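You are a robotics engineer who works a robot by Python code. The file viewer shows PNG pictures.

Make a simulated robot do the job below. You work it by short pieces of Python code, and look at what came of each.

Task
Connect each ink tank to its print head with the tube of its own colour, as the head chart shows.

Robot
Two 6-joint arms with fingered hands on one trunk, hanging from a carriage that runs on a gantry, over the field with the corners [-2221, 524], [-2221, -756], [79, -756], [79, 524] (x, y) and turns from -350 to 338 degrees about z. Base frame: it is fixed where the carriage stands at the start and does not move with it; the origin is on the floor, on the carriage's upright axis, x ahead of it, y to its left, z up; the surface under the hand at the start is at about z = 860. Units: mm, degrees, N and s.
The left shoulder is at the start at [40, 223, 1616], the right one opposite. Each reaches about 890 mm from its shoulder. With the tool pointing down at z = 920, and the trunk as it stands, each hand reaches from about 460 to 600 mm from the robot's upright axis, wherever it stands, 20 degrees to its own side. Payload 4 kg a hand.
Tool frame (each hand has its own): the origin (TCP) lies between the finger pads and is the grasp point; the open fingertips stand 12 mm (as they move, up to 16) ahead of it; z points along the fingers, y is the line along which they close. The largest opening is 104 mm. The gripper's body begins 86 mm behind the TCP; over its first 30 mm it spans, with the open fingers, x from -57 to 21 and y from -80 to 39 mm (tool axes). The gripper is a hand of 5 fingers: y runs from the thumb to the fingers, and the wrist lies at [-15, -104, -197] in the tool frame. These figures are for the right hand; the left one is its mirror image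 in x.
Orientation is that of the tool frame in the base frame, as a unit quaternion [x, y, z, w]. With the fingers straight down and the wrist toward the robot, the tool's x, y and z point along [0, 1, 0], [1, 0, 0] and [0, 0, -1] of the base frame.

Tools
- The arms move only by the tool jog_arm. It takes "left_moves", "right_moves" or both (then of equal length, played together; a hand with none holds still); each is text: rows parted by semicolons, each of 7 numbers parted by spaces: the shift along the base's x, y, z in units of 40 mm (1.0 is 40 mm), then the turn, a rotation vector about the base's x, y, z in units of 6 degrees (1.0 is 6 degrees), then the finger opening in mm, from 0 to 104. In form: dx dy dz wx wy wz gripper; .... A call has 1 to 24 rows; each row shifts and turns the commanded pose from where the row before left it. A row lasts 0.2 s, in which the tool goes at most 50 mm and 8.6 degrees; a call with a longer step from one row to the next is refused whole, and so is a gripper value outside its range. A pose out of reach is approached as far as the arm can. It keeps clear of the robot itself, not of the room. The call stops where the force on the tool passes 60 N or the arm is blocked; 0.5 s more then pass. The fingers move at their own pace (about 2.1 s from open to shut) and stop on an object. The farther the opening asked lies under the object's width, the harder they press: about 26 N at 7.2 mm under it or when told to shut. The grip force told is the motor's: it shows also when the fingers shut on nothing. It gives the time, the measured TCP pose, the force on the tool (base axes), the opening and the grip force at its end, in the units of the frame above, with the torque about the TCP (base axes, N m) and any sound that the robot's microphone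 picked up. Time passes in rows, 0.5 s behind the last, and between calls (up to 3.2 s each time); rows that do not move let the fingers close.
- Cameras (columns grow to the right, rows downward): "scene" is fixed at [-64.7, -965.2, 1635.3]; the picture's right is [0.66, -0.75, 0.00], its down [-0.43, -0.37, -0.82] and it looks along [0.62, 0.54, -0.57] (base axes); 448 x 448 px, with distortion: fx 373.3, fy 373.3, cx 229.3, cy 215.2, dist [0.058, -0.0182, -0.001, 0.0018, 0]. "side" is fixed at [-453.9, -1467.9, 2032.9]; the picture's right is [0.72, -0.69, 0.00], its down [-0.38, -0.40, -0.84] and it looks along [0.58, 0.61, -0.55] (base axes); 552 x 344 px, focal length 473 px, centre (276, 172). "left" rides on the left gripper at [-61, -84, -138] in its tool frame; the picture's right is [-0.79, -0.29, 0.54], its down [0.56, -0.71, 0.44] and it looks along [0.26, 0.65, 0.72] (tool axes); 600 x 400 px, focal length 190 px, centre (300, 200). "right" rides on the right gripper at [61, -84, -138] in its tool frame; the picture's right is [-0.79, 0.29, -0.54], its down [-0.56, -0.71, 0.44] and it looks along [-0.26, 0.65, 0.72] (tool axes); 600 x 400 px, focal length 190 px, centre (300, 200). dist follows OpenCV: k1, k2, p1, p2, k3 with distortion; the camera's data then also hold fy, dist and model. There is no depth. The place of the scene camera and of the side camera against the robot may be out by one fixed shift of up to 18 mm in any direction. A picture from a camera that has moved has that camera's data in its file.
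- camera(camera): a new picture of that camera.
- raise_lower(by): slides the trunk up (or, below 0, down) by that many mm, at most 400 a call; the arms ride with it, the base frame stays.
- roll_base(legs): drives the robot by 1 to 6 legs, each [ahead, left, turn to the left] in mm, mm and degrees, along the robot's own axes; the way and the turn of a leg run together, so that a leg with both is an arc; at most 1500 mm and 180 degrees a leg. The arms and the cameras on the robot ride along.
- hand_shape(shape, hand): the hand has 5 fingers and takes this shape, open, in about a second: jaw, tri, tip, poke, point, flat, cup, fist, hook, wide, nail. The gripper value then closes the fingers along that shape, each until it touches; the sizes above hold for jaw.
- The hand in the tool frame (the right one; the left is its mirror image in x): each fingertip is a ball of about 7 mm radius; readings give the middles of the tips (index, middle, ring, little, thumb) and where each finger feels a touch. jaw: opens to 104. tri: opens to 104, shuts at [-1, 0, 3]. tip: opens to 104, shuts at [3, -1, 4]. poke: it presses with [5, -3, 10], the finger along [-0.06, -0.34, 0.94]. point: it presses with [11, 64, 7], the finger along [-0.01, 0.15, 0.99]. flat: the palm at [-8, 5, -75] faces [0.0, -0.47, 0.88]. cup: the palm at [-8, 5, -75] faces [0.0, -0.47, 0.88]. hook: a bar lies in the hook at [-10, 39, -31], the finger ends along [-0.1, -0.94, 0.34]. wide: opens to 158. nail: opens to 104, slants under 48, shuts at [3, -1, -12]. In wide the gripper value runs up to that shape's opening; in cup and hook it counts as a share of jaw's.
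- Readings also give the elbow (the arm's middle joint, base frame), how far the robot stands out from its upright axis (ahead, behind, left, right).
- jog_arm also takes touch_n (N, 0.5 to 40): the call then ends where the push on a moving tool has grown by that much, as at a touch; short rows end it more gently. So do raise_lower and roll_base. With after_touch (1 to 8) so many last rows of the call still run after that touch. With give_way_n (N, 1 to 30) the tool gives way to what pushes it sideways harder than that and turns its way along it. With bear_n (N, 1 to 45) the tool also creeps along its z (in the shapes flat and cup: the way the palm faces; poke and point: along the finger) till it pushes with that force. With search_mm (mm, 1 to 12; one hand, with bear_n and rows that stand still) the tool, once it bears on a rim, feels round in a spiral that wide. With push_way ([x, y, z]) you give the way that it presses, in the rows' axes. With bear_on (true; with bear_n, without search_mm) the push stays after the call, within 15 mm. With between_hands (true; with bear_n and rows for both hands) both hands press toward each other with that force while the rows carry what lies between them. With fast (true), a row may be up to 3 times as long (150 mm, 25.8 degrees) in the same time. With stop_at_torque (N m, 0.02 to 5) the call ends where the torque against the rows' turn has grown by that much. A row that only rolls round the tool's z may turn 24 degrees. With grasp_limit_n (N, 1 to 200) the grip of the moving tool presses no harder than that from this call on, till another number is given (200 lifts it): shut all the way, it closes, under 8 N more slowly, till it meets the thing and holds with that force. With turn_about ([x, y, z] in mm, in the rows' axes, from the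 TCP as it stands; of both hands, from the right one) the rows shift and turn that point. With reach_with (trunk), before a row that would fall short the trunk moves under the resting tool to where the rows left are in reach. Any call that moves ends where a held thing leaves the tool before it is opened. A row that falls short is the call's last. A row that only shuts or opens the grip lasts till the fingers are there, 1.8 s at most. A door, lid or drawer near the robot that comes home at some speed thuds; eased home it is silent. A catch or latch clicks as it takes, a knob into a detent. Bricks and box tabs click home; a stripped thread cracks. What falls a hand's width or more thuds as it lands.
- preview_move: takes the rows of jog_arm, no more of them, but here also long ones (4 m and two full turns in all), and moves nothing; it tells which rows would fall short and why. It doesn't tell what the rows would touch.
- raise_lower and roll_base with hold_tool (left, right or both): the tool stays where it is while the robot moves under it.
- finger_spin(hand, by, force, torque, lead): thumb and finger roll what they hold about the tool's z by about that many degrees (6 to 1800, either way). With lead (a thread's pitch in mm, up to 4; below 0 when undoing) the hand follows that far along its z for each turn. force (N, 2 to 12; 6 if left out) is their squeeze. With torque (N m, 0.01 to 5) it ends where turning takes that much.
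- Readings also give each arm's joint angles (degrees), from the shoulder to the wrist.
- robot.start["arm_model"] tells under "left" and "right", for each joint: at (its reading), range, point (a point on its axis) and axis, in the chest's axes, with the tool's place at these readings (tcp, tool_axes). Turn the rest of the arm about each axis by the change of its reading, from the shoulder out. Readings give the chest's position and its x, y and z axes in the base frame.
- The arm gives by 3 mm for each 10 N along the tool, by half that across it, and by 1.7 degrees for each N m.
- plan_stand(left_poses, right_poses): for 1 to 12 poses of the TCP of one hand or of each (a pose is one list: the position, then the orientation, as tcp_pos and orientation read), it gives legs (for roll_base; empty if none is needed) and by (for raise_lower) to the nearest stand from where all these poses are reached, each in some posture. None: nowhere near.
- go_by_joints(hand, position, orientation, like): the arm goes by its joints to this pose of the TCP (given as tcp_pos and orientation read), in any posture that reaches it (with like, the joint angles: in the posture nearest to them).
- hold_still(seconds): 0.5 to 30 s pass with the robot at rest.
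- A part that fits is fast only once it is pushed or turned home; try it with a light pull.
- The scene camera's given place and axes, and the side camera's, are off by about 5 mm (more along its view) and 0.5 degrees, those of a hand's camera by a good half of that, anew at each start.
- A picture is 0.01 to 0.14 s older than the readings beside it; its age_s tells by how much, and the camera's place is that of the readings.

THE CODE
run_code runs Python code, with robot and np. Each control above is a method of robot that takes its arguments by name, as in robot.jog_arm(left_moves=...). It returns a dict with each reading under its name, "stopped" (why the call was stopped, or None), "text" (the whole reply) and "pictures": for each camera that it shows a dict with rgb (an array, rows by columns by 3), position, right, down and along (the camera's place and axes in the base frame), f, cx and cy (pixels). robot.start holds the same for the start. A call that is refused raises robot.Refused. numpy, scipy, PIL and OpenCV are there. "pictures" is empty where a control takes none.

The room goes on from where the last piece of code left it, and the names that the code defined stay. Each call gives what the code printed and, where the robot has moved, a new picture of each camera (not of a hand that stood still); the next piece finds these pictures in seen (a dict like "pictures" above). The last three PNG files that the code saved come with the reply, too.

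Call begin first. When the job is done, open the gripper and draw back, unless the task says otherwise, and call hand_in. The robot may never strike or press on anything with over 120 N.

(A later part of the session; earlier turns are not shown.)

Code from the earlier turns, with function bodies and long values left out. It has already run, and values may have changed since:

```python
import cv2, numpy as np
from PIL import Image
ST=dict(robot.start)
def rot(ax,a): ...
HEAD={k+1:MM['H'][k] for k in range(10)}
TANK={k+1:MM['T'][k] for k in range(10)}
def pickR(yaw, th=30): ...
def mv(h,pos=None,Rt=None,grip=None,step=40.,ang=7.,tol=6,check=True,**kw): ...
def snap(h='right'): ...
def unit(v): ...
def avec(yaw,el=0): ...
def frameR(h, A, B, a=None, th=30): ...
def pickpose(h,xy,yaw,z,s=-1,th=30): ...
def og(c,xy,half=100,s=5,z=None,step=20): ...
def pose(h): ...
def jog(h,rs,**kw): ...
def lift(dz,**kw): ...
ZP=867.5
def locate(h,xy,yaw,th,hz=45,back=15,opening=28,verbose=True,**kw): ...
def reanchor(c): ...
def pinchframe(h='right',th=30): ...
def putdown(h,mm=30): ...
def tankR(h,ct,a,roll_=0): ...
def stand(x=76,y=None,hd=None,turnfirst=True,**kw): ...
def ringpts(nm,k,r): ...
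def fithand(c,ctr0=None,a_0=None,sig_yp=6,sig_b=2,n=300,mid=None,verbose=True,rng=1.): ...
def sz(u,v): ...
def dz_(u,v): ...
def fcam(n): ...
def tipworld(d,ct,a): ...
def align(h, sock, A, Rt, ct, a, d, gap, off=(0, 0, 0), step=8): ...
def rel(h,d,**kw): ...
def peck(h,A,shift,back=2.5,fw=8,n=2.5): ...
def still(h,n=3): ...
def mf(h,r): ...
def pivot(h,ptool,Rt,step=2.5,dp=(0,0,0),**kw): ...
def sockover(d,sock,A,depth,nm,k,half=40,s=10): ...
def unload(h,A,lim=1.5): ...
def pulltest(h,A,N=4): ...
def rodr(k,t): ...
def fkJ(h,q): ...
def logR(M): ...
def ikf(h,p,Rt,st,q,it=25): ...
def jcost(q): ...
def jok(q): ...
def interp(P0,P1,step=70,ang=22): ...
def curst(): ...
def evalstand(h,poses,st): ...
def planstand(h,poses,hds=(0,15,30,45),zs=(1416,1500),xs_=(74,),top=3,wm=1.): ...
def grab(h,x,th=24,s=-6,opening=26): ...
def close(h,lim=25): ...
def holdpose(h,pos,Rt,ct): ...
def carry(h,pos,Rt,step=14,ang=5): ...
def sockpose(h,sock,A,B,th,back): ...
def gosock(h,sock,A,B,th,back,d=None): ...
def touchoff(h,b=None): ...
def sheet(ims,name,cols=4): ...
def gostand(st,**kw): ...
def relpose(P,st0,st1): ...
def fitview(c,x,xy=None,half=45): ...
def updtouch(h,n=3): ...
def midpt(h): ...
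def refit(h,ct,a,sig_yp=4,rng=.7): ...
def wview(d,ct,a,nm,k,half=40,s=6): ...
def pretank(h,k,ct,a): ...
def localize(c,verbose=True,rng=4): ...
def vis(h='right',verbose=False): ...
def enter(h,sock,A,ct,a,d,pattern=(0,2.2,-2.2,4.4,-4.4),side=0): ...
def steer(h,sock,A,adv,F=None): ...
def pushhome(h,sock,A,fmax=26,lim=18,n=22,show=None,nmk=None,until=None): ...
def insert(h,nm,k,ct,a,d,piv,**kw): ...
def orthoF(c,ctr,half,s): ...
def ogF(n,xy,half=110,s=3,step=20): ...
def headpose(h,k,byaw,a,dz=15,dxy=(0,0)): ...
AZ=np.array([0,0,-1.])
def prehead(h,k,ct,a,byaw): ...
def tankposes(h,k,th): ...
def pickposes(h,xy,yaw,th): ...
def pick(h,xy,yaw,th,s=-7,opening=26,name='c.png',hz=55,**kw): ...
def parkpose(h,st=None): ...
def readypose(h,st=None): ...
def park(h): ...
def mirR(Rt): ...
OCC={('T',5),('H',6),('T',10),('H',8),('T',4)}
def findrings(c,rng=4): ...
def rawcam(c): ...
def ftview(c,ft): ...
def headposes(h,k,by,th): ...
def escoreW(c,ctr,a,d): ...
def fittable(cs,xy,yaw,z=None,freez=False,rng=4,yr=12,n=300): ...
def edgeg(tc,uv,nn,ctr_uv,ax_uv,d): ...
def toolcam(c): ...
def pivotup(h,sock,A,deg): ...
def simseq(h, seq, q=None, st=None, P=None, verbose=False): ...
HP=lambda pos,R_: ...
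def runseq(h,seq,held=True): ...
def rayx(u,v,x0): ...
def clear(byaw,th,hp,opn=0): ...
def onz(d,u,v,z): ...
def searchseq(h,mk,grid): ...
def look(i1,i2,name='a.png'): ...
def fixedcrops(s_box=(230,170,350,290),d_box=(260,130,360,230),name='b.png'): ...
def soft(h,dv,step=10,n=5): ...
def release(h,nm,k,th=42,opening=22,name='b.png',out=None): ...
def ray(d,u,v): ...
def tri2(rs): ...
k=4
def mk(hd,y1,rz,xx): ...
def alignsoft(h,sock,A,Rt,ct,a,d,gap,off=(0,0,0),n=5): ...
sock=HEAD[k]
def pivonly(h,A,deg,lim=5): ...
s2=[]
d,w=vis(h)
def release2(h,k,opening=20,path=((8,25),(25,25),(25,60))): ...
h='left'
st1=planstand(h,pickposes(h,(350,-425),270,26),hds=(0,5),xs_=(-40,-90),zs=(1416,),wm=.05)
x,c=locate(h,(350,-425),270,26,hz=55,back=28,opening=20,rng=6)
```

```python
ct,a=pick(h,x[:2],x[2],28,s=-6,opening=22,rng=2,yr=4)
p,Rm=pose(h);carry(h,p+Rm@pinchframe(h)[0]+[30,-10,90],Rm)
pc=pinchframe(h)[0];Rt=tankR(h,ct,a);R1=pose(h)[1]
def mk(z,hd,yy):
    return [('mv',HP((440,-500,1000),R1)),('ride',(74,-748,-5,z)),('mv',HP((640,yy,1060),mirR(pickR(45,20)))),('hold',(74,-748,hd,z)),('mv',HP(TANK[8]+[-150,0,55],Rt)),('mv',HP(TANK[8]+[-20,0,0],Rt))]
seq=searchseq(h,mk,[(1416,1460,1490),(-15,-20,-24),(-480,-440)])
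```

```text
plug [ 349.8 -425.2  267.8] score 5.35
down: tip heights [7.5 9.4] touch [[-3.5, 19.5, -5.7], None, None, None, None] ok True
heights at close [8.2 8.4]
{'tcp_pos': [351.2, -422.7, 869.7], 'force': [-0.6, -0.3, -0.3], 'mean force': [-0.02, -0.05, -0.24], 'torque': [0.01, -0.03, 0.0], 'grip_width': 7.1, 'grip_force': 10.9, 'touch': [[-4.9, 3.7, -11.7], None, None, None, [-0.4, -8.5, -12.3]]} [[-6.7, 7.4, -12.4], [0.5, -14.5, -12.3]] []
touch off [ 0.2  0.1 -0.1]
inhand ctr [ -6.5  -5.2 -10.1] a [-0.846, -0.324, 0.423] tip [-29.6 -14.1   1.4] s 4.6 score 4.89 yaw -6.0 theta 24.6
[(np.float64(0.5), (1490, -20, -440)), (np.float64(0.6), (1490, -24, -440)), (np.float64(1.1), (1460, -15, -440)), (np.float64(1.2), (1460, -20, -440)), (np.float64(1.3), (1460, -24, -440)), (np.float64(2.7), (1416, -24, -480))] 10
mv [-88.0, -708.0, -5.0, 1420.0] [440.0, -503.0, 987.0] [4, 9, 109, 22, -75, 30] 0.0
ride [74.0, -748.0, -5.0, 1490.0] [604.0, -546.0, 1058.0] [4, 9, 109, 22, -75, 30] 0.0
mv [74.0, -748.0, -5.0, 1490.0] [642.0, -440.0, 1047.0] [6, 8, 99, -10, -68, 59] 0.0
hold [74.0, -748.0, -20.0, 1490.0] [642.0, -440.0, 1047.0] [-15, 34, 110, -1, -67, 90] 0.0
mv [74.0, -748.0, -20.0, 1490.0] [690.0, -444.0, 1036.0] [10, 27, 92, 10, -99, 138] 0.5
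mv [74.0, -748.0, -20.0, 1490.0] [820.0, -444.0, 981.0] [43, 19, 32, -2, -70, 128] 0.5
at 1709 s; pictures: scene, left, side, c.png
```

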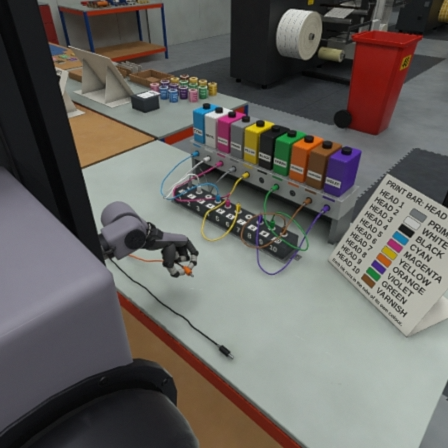

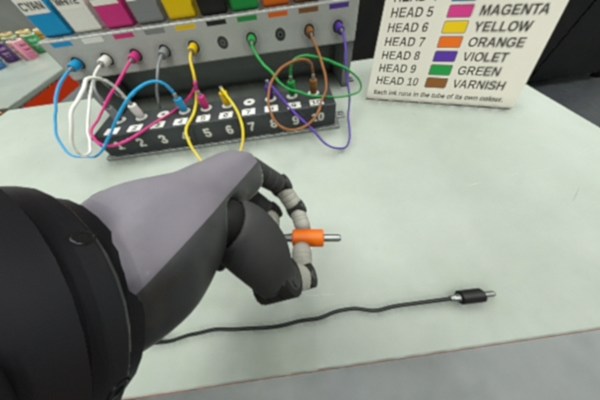

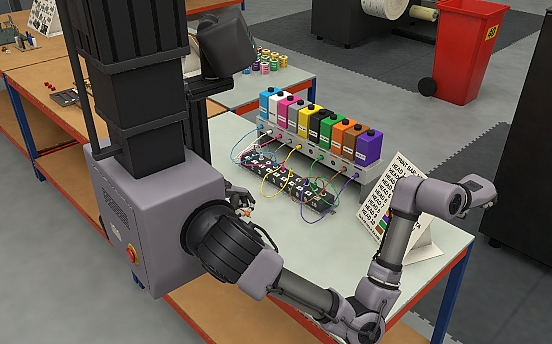

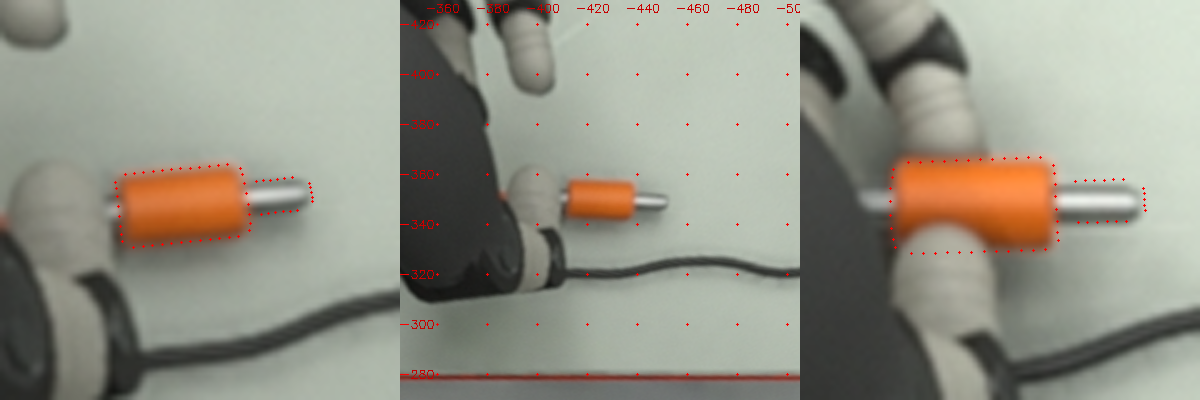

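```python
runseq(h,seq[:1])
stand(0,-730,-5);lift(1490-curst()[3])
runseq(h,seq[1:-1])
c=snap(h);Image.fromarray(c['rgb']).resize((1200,800),Image.BICUBIC).save('c.png')
ct,a,d=pretank(h,8,ct,a)
```

```text
mv [-88.0, -708.0, -5.0, 1420.0] [440.0, -503.0, 988.0] [4.7, 9.2, 0.0, 108.9, 21.6, -75.0, 30.2] [-0.9, -0.3, -0.1]
ride [76.0, -743.0, -4.0, 1489.0] [609.0, -537.0, 1060.0] [4.6, 9.3, 0.0, 109.0, 21.6, -75.0, 30.2] [-0.7, -0.1, -0.8]
mv [76.0, -743.0, -4.0, 1489.0] [641.0, -441.0, 1047.0] [6.0, 6.4, 0.0, 99.9, -11.9, -68.6, 58.5] [0.0, 0.4, -0.3]
hold [77.0, -744.0, -20.0, 1489.0] [640.0, -442.0, 1046.0] [-16.0, 33.3, 0.0, 111.4, -2.5, -67.7, 89.7] [0.2, -0.1, -0.5]
mv [77.0, -744.0, -20.0, 1489.0] [691.0, -444.0, 1035.0] [9.6, 26.1, 0.0, 93.1, 9.4, -99.5, 138.5] [-0.3, -0.9, -0.1]
toff [ 1.   0.2 -0. ]
inhand ctr [-6.5 -4.9 -9.7] a [-0.858, -0.29, 0.424] tip [-30.  -12.8   1.8] s 5.2 score 4.68 yaw -3.9 theta 24.5
rings H3 T8  rms 0.01 tcp shift [-0.1  1.3  1.6] rot [-0.01, 0.03, 0.04]
inhand ctr [-6.6 -5.  -9.7] a [-0.856, -0.295, 0.425] tip [-29.9 -13.    1.9] s 5.3 score 4.62 yaw -4.3 theta 24.6
rings H3  rms 0.01 tcp shift [-0.3  1.7  2.1] rot [0.08, 0.04, 0.02]
tip-sock [-8.   0.3  0.3] [1.0, -0.008, 0.001] cam [ 816.  -439.  1153.7] [33.0, 20.3, 0.0, 49.1, 1.5, -76.5, 127.5]
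at 1729 s; pictures: scene, right, left, side, c.png, a.png
```

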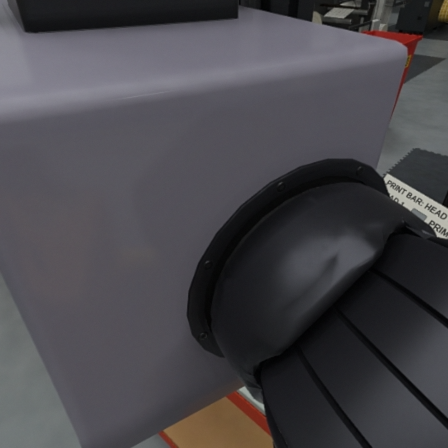

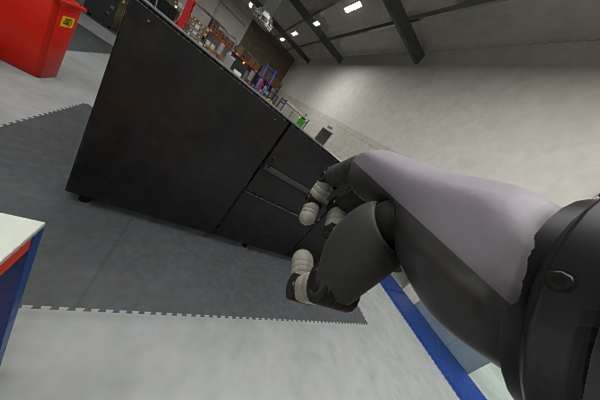

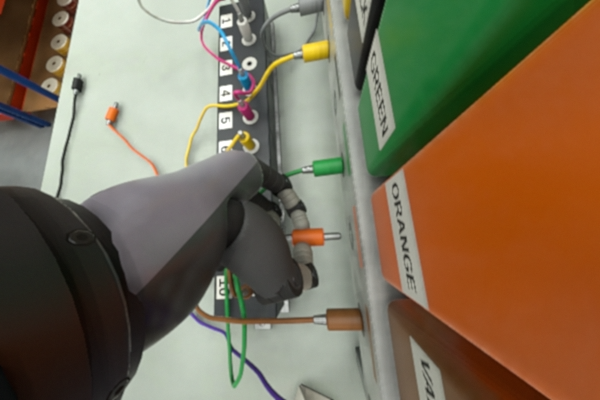

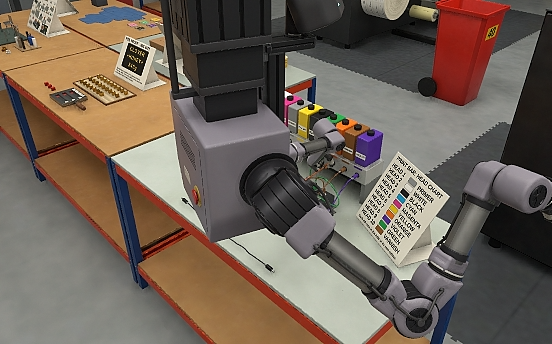

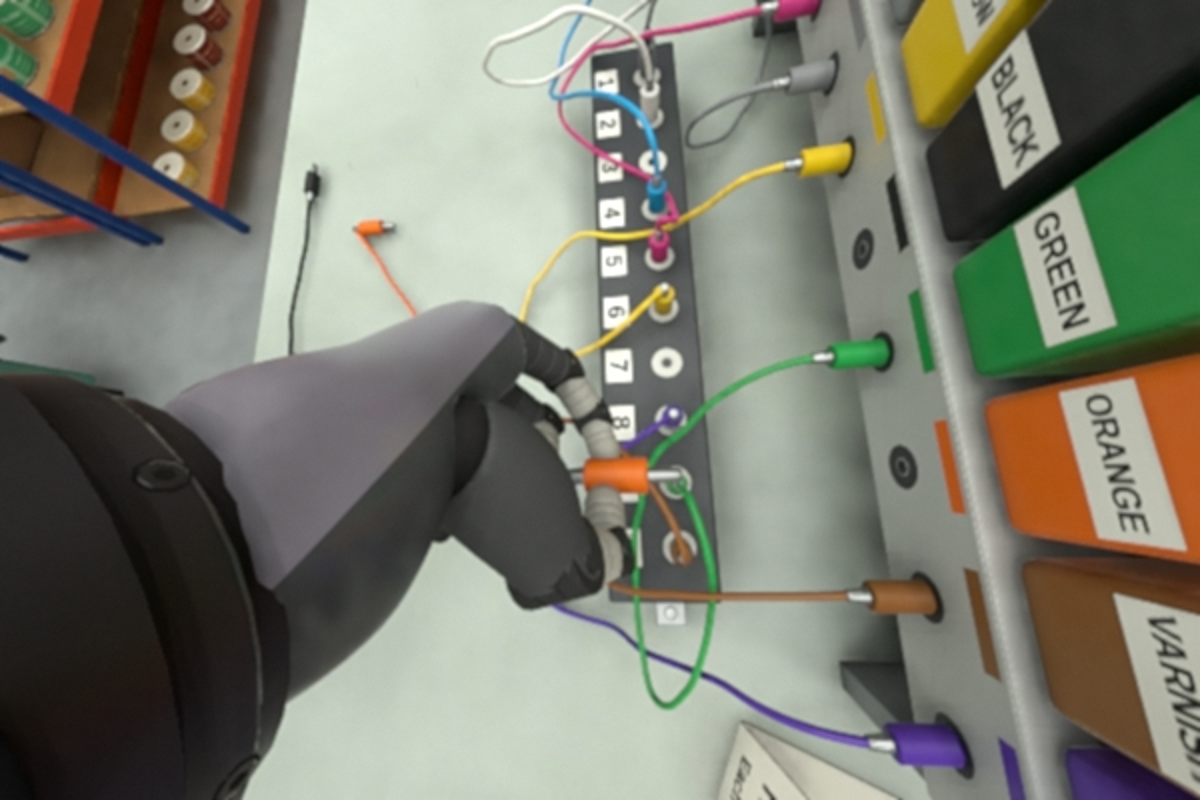

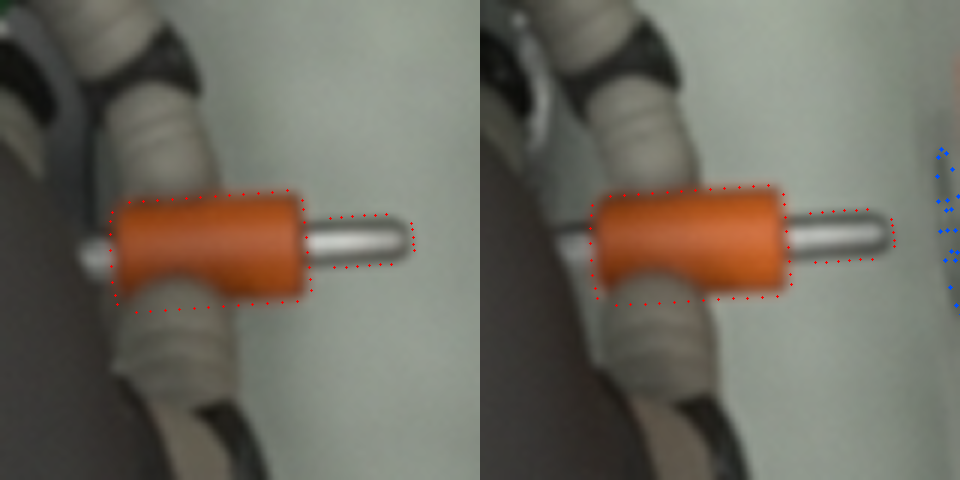

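```python
home=insert(h,'T',8,ct,a,d,15)
if home:
    release(h,'T',8,opening=24)
    soft(h,(-20,0,40),step=14);soft(h,(-90,40,0),step=14)
    c2=reanchor(snap(h));d2,_=localize(c2)
    Image.fromarray(c2['rgb']).resize((1200,800),Image.BICUBIC).save('c.png')
```

```text
try 0 depth 5.8 [-1.4, 2.0, -0.6] True
1N(2.1) b27.6 e0.8 | 4N(2.1) b28.3 e2.1 | 3N(2.0) b25.4 e1.3 | 5N(2.2) b24.3 e0.3 -> F [-5.2  1.9 -1. ] home False
pivoted; toff [0.3 0.1 0.8] [-1.9 -0.3 -1.1] back 22.7
!! heard: snap
1N(1.3) b22.5 e1.2 | 4N(1.7) b22.5 e1.6 | 5N(2.6) b21.9 e2.4 | 7N(3.0) b21.4 e2.2 | 6N(3.3) b21.3 e1.9 | 8N(4.9) b20.5 e1.9 | 10N(5.1) b20.0 e1.3 | 11N(5.8) b18.3 e0.6 -> F [-9.6  3.  -4.6] home True
pull 5.37
after opening [-0.1, 0.8, -1.3] None
[-0.5, -1.1, 0.1] None
rings H3 H7 T6  rms 0.04 tcp shift [1.3 1.4 1.9] rot [-0.12, -0.01, -0.04]
at 1767 s; pictures: scene, left, side, a.png, b.png, c.png
```

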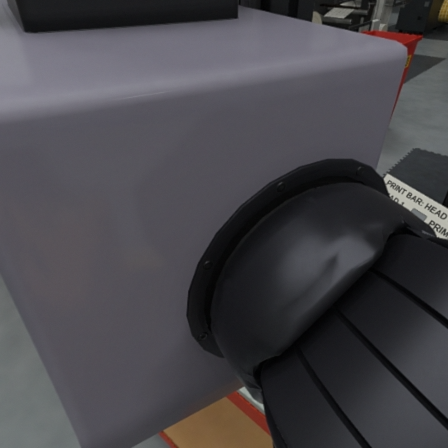

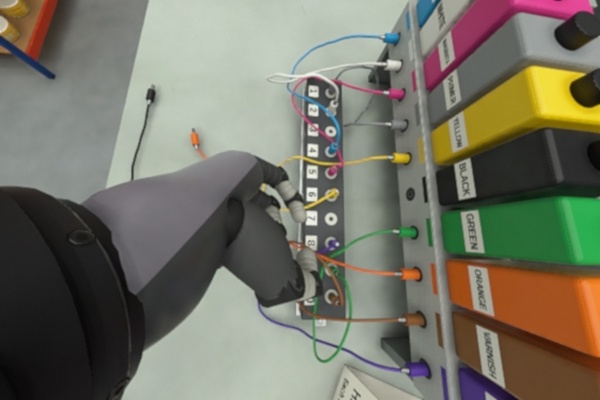

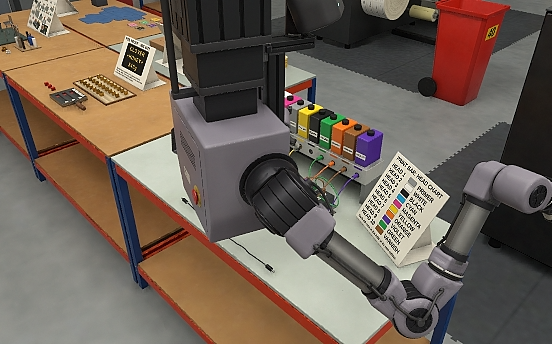

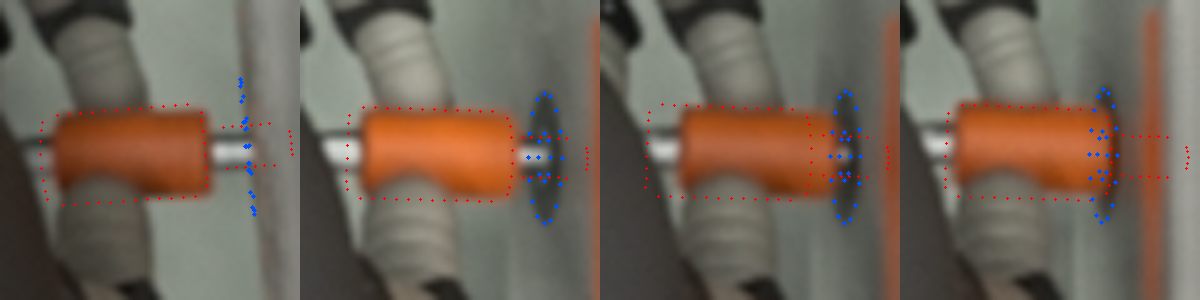

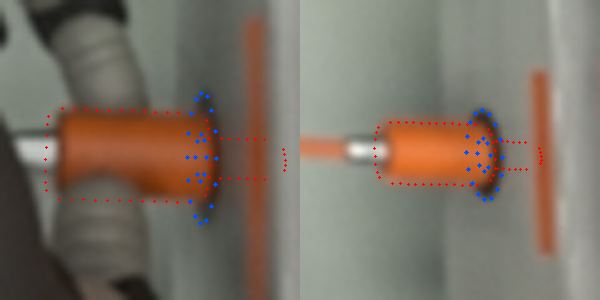

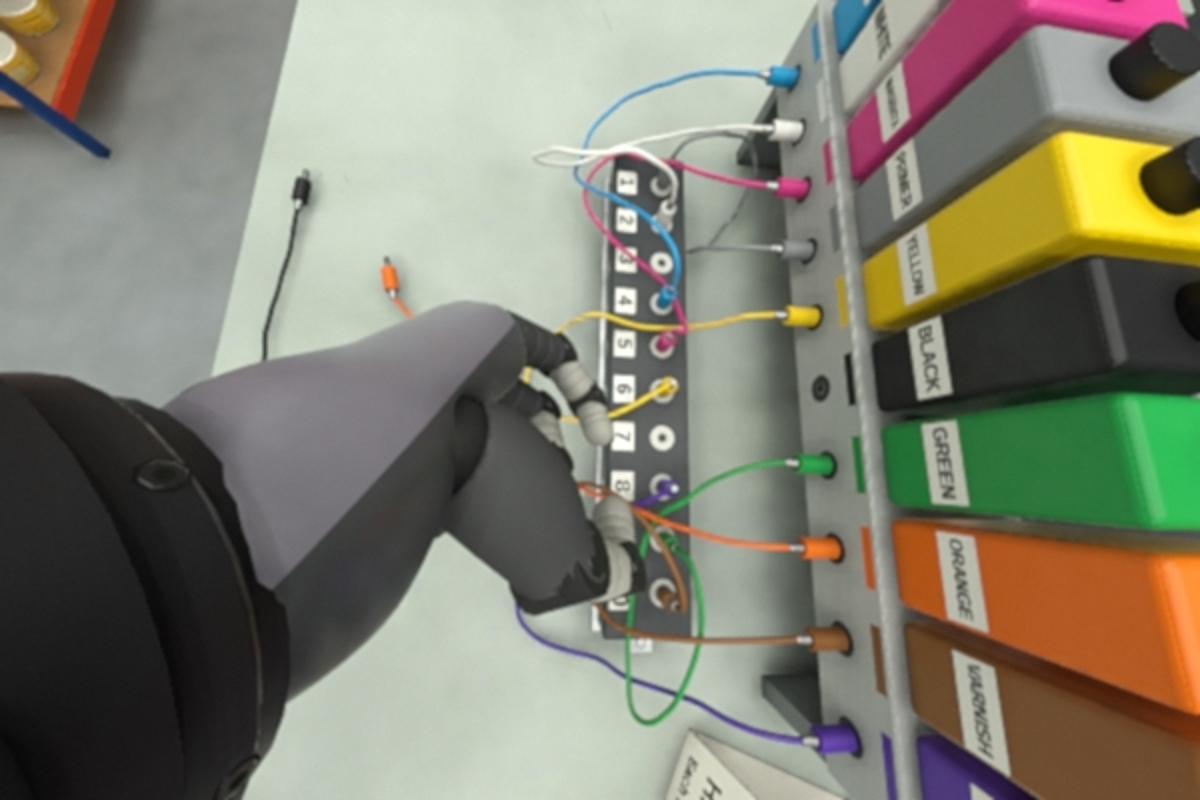

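```python
g=onz(d2,390/2,277/2,ZP);xo,sc=fittable([d2],g[:2],90,rng=5,yr=25,n=900);print(g,xo,sc)
park('left')
stand(74,-744,0);stand(74,-400,0);lift(1416-curst()[3])
h='right'
st1=planstand(h,pickposes(h,xo[:2],xo[2],27),hds=(0,),xs_=(74,20,-30),zs=(1416,),wm=.02)
st2=planstand(h,headposes(h,7,-62,22),hds=(15,25,35),zs=(1416,),wm=.02,top=4)
stand(st1[0],st1[1],st1[2])
mv(h,*readypose(h))
mv(h,*pickpose(h,xo[:2],xo[2],ZP+120,s=-24,th=27),grip=24)
x,c=locate(h,xo[:2],xo[2],27,hz=55,back=28,opening=24,rng=5,yr=15)
Image.fromarray(fitview(c,x)).save('b.png')
```

```text
[ 439.8 -186.   867.5] [ 438.8 -186.6  105.5] 4.936003684997559
0.02 [20.0, 34.0, 0.0, 1416.0] [[-7, 18, 119, 37, -76, 18], [-8, 14, 109, 36, -68, 10], [-8, 8, 101, 33, -61, 3], [-8, 12, 118, 32, -75, 14]]
0.02 [74.0, 174.0, 0.0, 1416.0] [[-29, 63, 117, 68, -37, 24], [-21, 47, 107, 66, -46, 9], [-18, 35, 100, 61, -48, 1], [-27, 53, 117, 61, -43, 22]]
0.02 [20.0, 104.0, 0.0, 1416.0] [[-10, 35, 116, 51, -65, 20], [-9, 28, 105, 49, -61, 10], [-8, 20, 98, 46, -58, 3], [-10, 29, 115, 46, -66, 18]]
0.01 [74.0, -204.0, 35.0, 1416.0] [[-8, 9, 95, -71, -61, 23], [-1, 11, 69, -81, -55, 44], [-3, 13, 83, -52, -53, 32]]
0.01 [74.0, -134.0, 25.0, 1416.0] [[-6, 9, 93, -71, -51, 20], [2, 11, 66, -87, -45, 45], [1, 12, 78, -51, -44, 26]]
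0.01 [74.0, -64.0, 15.0, 1416.0] [[-1, 9, 88, -70, -40, 18], [8, 10, 60, -94, -35, 50], [7, 10, 72, -50, -35, 18]]
0.02 [74.0, -134.0, 35.0, 1416.0] [[-16, 21, 99, -63, -63, 28], [-7, 19, 73, -75, -53, 47], [-10, 23, 85, -45, -52, 36]]
plug [ 440.5 -190.6  105.3] score 5.36
at 1786 s; pictures: scene, right, left, side, b.png
```

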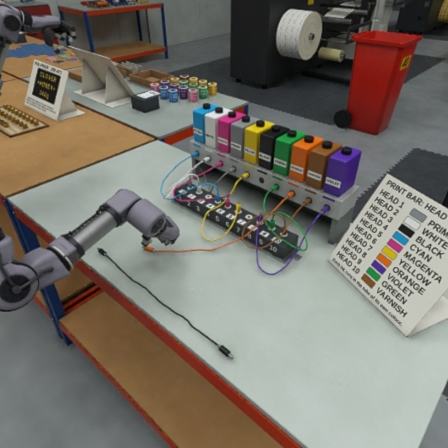

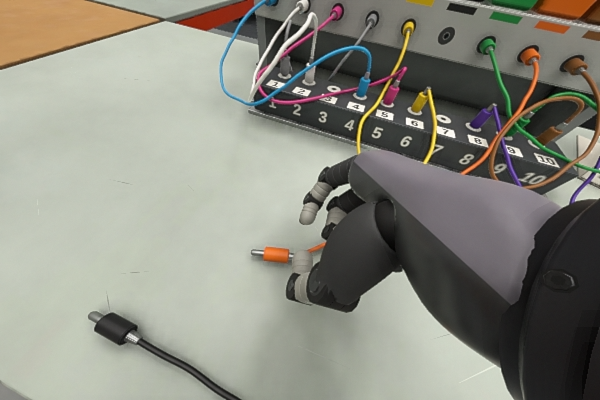

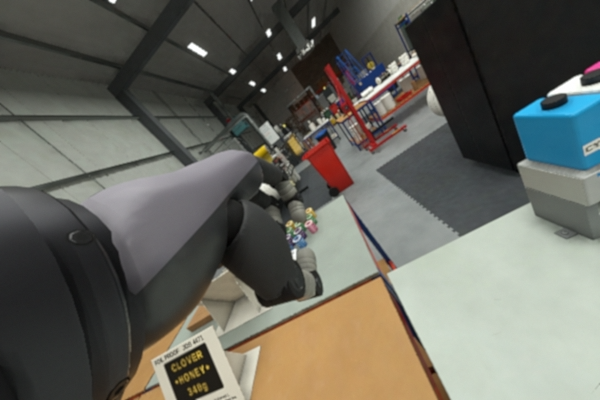

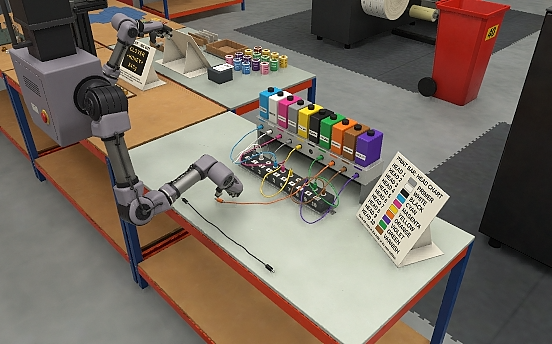

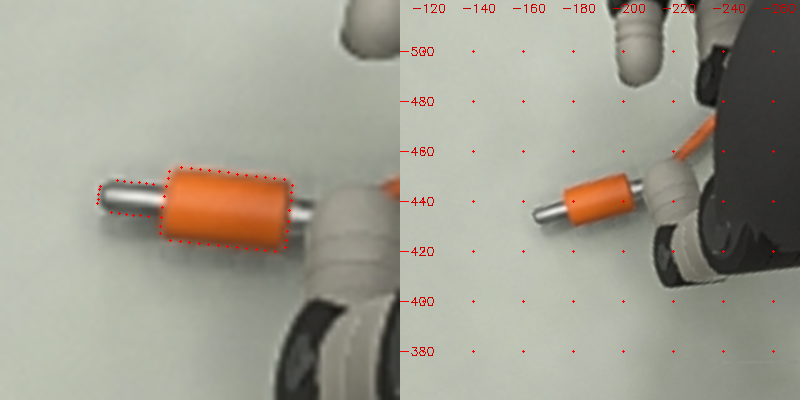

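```python
ct,a=pick(h,x[:2],x[2],28,s=-6,opening=24,rng=2,yr=4)
p,Rm=pose(h);carry(h,p+Rm@pinchframe(h)[0]+[35,-25,90],Rm)
k=7;byaw=-62;pc=pinchframe(h)[0]
Rh=frameR(h,AZ,avec(byaw),a);R1=pose(h)[1]
def mk(hd,y1,rz,xx):
    return [('mv',HP((530,-230,1040),rot('z',rz)@R1)),('ride',(74,-30,0,1416)),('hold',(74,y1,0,1416)),('hold',(74,y1,hd,1416)),('mv',HP((xx,-330,1065),Rh)),('hold',(74,y1,25,1416)),('hold',(74,-110,25,1416)),('mv',HP(HEAD[k]+[-20,5,110],Rh)),('mv',HP(HEAD[k]+[0,0,22],Rh))]
seq=searchseq(h,mk,[(15,20),(-30,-60,-90),(0,-20),(630,660)])
```

```text
plug [ 439.7 -191.   105.2] score 5.67
down: tip heights [ 8.6 11. ] touch None ok True
heights at close [ 9.8 10.7]
{'tcp_pos': [441.3, -194.2, 871.2], 'force': [-0.2, 0.1, -1.0], 'mean force': [0.14, -0.41, 0.07], 'torque': [-0.01, 0.0, 0.01], 'grip_width': 5.9, 'grip_force': 11.2, 'touch': [[4.8, 5.2, -8.3], None, None, None, [0.8, -9.4, -8.7]]} [[6.6, 7.8, -11.4], [-1.6, -15.2, -12.6]] []
touch off [-0.2  0.   3. ]
inhand ctr [ 6.7 -4.1 -8.1] a [0.866, -0.263, 0.425] tip [ 30.3 -11.2   3.5] s 4.2 score 5.02 yaw -2.3 theta 24.6
[(np.float64(0.1), (15, -30, 0, 660)), (np.float64(0.2), (15, -30, 0, 630)), (np.float64(0.2), (15, -30, -20, 660)), (np.float64(0.2), (15, -60, 0, 660)), (np.float64(0.2), (15, -30, -20, 630)), (np.float64(0.3), (15, -60, -20, 660))] 11
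mv [20.0, 32.0, 1.0, 1419.0] [529.0, -227.0, 1027.0] [9, 20, 110, 41, -82, 20] 0.0
ride [74.0, -30.0, 0.0, 1416.0] [580.0, -294.0, 1024.0] [9, 20, 110, 41, -82, 20] 0.0
hold [74.0, -30.0, 0.0, 1416.0] [580.0, -294.0, 1024.0] [9, 20, 110, 41, -82, 20] 0.0
hold [74.0, -30.0, 15.0, 1416.0] [580.0, -294.0, 1024.0] [-24, 62, 120, 51, -42, 52] 0.0
mv [74.0, -30.0, 15.0, 1416.0] [666.0, -341.0, 1063.0] [-6, 10, 101, -59, -44, 9] 0.1
hold [74.0, -30.0, 25.0, 1416.0] [666.0, -341.0, 1063.0] [-18, 25, 107, -55, -57, 24] 0.1
hold [74.0, -110.0, 25.0, 1416.0] [666.0, -341.0, 1063.0] [-10, 8, 105, -65, -53, 14] 0.1
mv [74.0, -110.0, 25.0, 1416.0] [713.0, -359.0, 1025.0] [-5, 13, 91, -66, -50, 24] 0.1
mv [74.0, -110.0, 25.0, 1416.0] [733.0, -364.0, 937.0] [0, 14, 69, -81, -43, 46] 0.1
at 1798 s; pictures: scene, right, side, c.png
```

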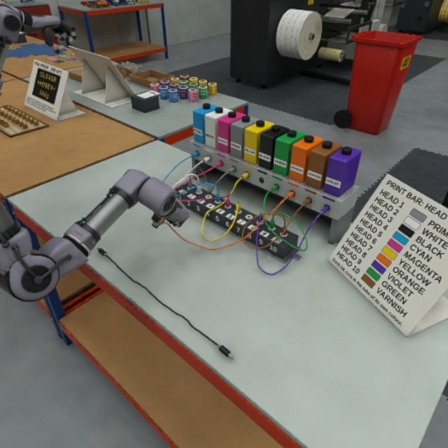

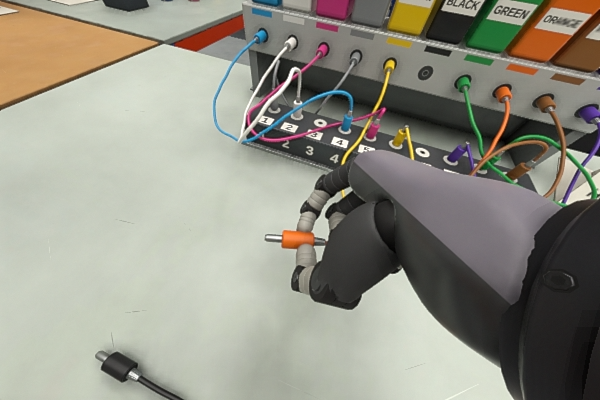

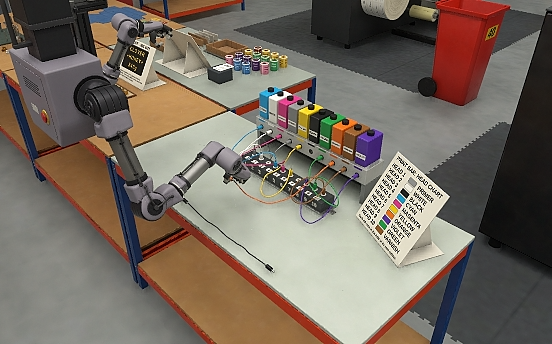

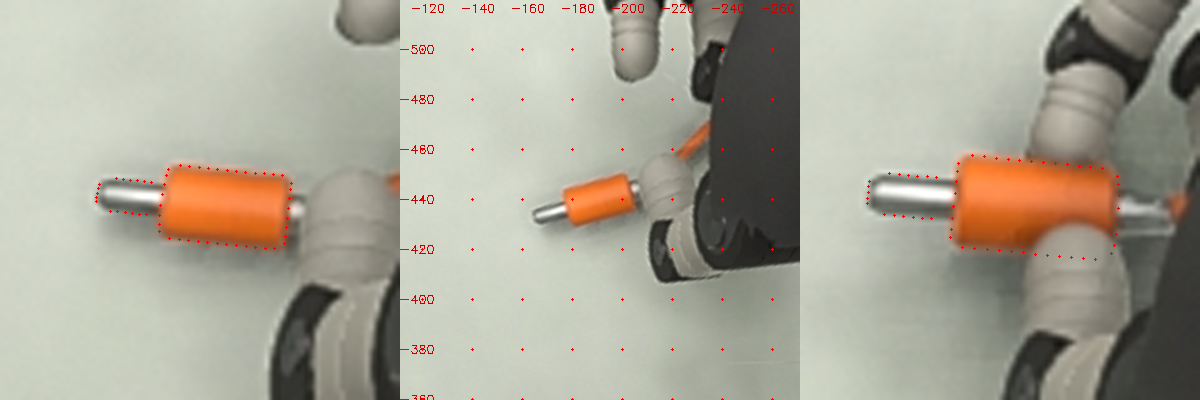

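```python
print(updtouch(h,5),ST[h+'_grip_width'],ST[h+'_grip_force'],ST[h+'_touch'])
ct,a,d=refit(h,ct,a,4,.6)
```

```text
[-0.3  0.   2.8] 5.9 10.9 [[4.3, 4.1, -9.2], None, None, None, [1.0, -8.6, -8.5]]
inhand ctr [ 6.7 -4.1 -8.2] a [0.868, -0.256, 0.426] tip [ 30.4 -11.1   3.4] s 4.3 score 5.43 yaw -1.9 theta 24.6
rings H3 H7 T6  rms 0.06 tcp shift [ 0.6  1.1 -0. ] rot [-0.02, -0.11, 0.09]
at 1799 s; pictures: scene, side
```

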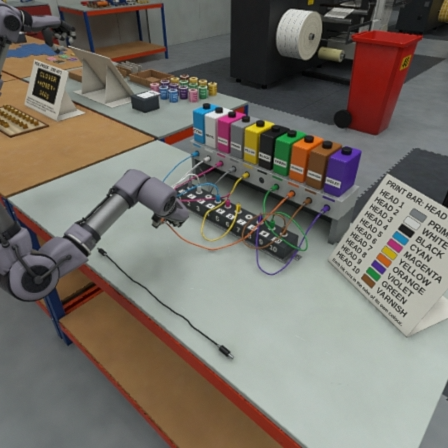

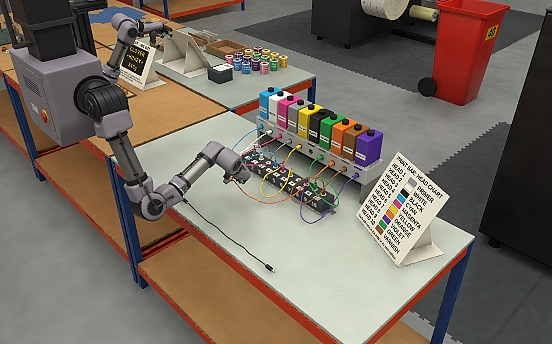

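```python
runseq(h,seq[:-1])
print('toff',updtouch(h))
ct,a,d=refit(h,ct,a,4,.6);Image.fromarray(wview(d,ct,a,'H',k)).save('a.png')
Image.fromarray(d['rgb']).resize((1200,800),Image.BICUBIC).save('b.png')
```

```text
mv [20.0, 32.0, 1.0, 1419.0] [530.0, -227.0, 1027.0] [9.6, 20.4, 0.0, 109.0, 41.9, -81.6, 19.8] [-0.5, 0.0, -0.9]
ride [70.0, -30.0, 1.0, 1420.0] [585.0, -291.0, 1029.0] [9.5, 20.5, 0.0, 109.0, 42.0, -81.5, 19.8] [-0.3, -0.1, 0.8]
hold [70.0, -30.0, 1.0, 1420.0] [585.0, -291.0, 1029.0] [9.5, 20.5, 0.0, 109.0, 42.0, -81.5, 19.8] [-0.3, -0.1, 0.8]
hold [71.0, -25.0, 15.0, 1420.0] [584.0, -293.0, 1028.0] [-21.5, 60.4, 0.0, 119.2, 52.4, -44.3, 49.5] [1.2, -0.4, 0.6]
mv [71.0, -25.0, 15.0, 1420.0] [667.0, -340.0, 1063.0] [-4.8, 9.8, 0.0, 99.4, -59.9, -43.2, 10.1] [0.2, 0.0, -1.2]
hold [72.0, -26.0, 25.0, 1420.0] [669.0, -337.0, 1062.0] [-17.1, 25.2, 0.0, 105.8, -55.0, -55.9, 24.3] [0.4, -0.1, -0.6]
hold [77.0, -115.0, 25.0, 1419.0] [669.0, -338.0, 1062.0] [-9.2, 7.5, 0.0, 103.9, -65.8, -52.9, 14.2] [0.1, 0.0, 0.5]
mv [77.0, -115.0, 25.0, 1419.0] [713.0, -360.0, 1026.0] [-4.9, 13.4, 0.0, 91.3, -66.0, -49.5, 24.0] [0.7, 0.3, -1.0]
toff [-0.8  0.2  2.8]
inhand ctr [ 6.8 -4.2 -8.3] a [0.884, -0.194, 0.426] tip [30.9 -9.5  3.3] s 4.9 score 4.06 yaw 1.8 theta 24.6
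rings T6  rms 0.02 tcp shift [ 0.1 -0.4  1.1] rot [-0.03, -0.1, -0.13]
at 1817 s; pictures: scene, right, left, side, a.png, b.png
```

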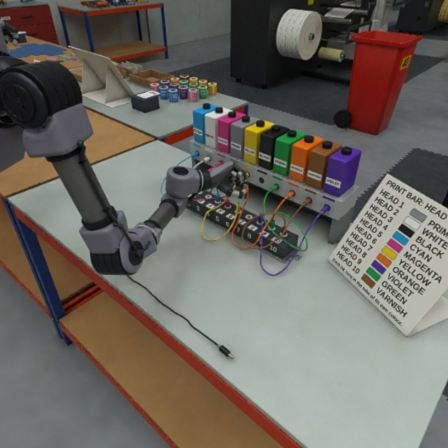

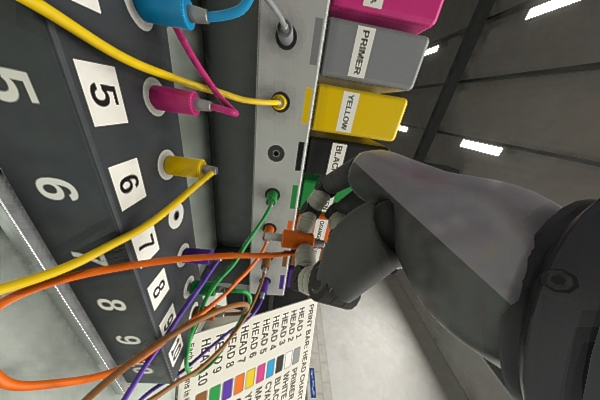

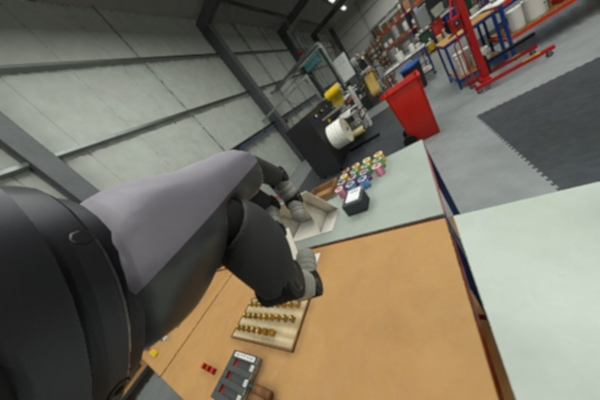

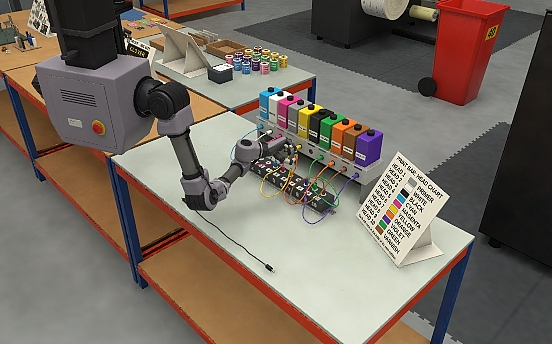

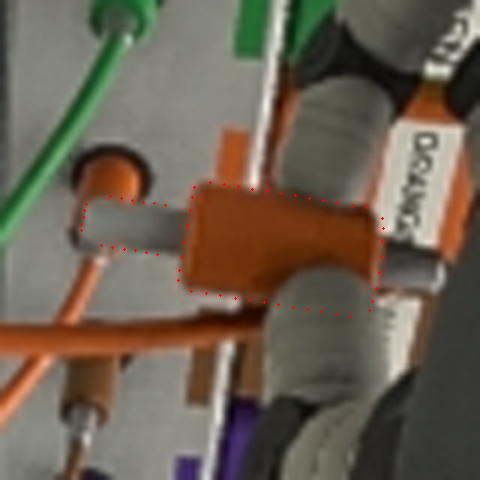

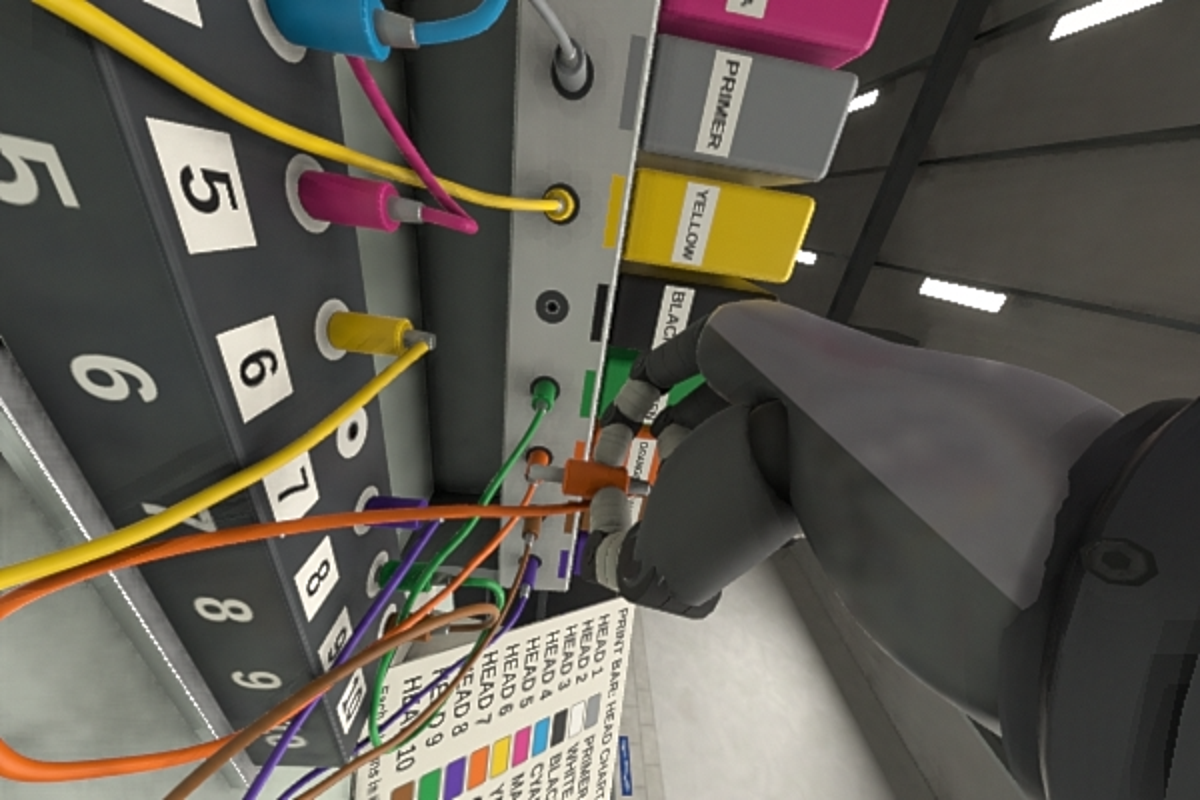

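```python
alignsoft(h,HEAD[k],AZ,frameR(h,AZ,avec(byaw),a),ct,a,d,30)
ct,a,d=refit(h,ct,a,3,.5);i1=wview(d,ct,a,'H',k);f1=d['rgb']
alignsoft(h,HEAD[k],AZ,frameR(h,AZ,avec(byaw),a),ct,a,d,7)
print('toff',updtouch(h))
ct,a,d=refit(h,ct,a,3,.5);t,aw=tipworld(d,ct,a);print(t-HEAD[k],np.round(aw,3).tolist(),d['position'])
Image.fromarray(np.hstack([i1,wview(d,ct,a,'H',k)])).save('a.png');look(f1,d['rgb'],'b.png')
```

```text
gap 30 None [0.1, 0.7, 0.2] [[4.6, 4.3, -9.2], None, None, None, [0.8, -9.5, -9.9]]
inhand ctr [ 7.  -4.3 -8.3] a [0.883, -0.196, 0.426] tip [31.1 -9.7  3.4] s 5.1 score 4.21 yaw 1.6 theta 24.6
rings T6  rms 0.02 tcp shift [0.1 0.2 1.4] rot [-0.02, -0.12, -0.07]
gap 7 None [-0.4, 0.3, -0.3] [[3.9, 4.4, -8.7], None, None, None, [0.0, -8.9, -9.3]]
toff [-0.6  0.1  3.5]
inhand ctr [ 6.4 -4.3 -8.2] a [0.881, -0.201, 0.428] tip [30.4 -9.8  3.4] s 4.1 score 3.77 yaw 1.3 theta 24.7
rings H7  rms 0.02 tcp shift [0.1 0.1 2.1] rot [-0.07, -0.08, -0.05]
[ 0.6 -0.7  7.9] [-0.004, -0.003, -1.0] [ 601.1 -252.3  941. ]
at 1822 s; pictures: scene, right, side, a.png, b.png
```

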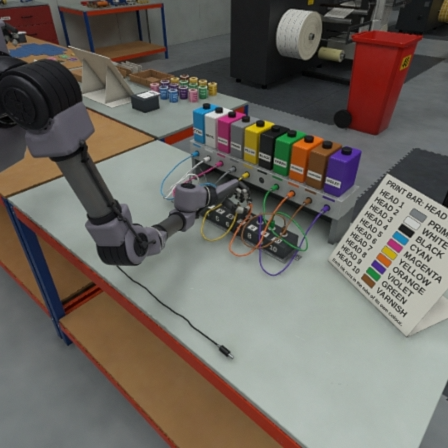

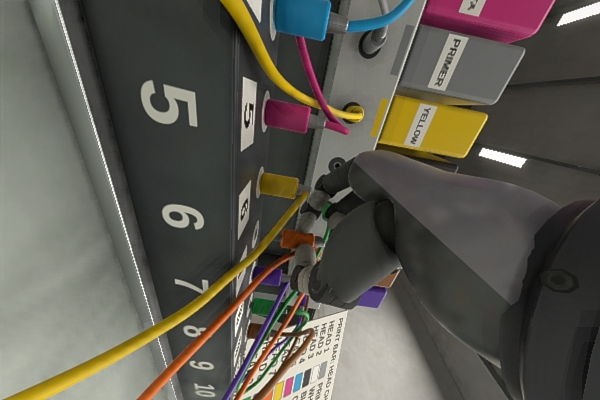

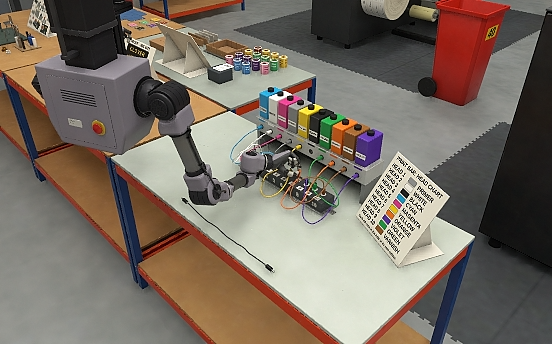

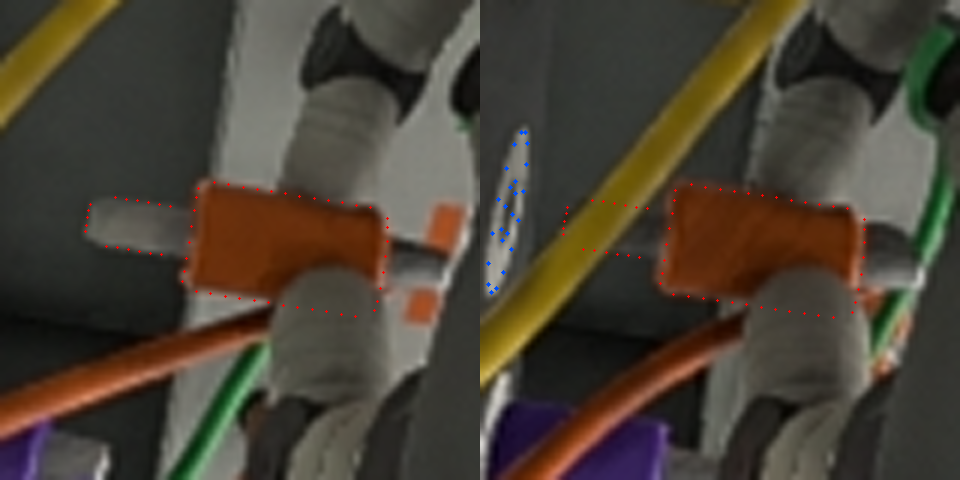

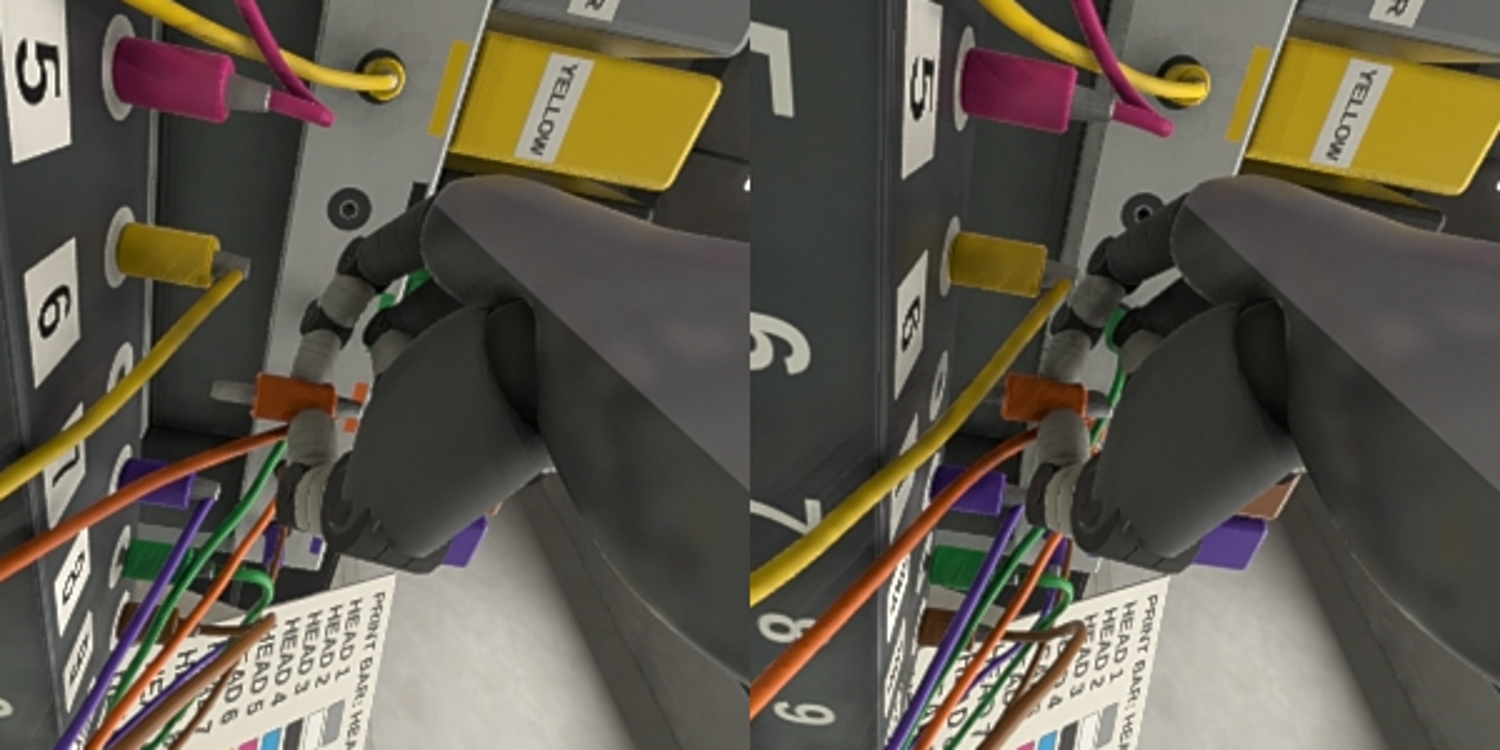

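```python
home=insert(h,'H',k,ct,a,d,20)
print(home,ST[h+'_touch'],ST[h+'_force'])
```

```text
try 0 depth 4.4 [0.4, 0.0, 0.1] True
1N(0.9) b25.1 e1.7 | 4N(1.2) b25.0 e1.1 | 3N(1.0) b21.6 e0.8 | 5N(1.3) b21.8 e0.9 -> F [0.6 1.1 5.1] home False
pivoted; toff [ 0.2 -0.1  3.5] [ 1.7 -0.2  3.1] back 20.9
!! heard: snap
3N(1.6) b20.8 e1.0 | 5N(1.7) b20.5 e0.9 | 8N(2.4) b20.4 e1.1 | 12N(2.3) b19.9 e0.9 | 11N(2.2) b18.1 e1.5 | 11N(0.4) b17.8 e1.3 | 14N(2.0) b17.3 e2.0 | 12N(2.7) b14.5 e2.3 | 11N(4.5) b13.5 e0.8 -> F [ 0.6  4.5 11.5] home True
True [[3.8, 5.3, -5.9], None, None, None, [-0.7, -8.6, -8.7]] [0.5, 4.3, 10.9]
at 1842 s; pictures: scene, right, side, a.png
```

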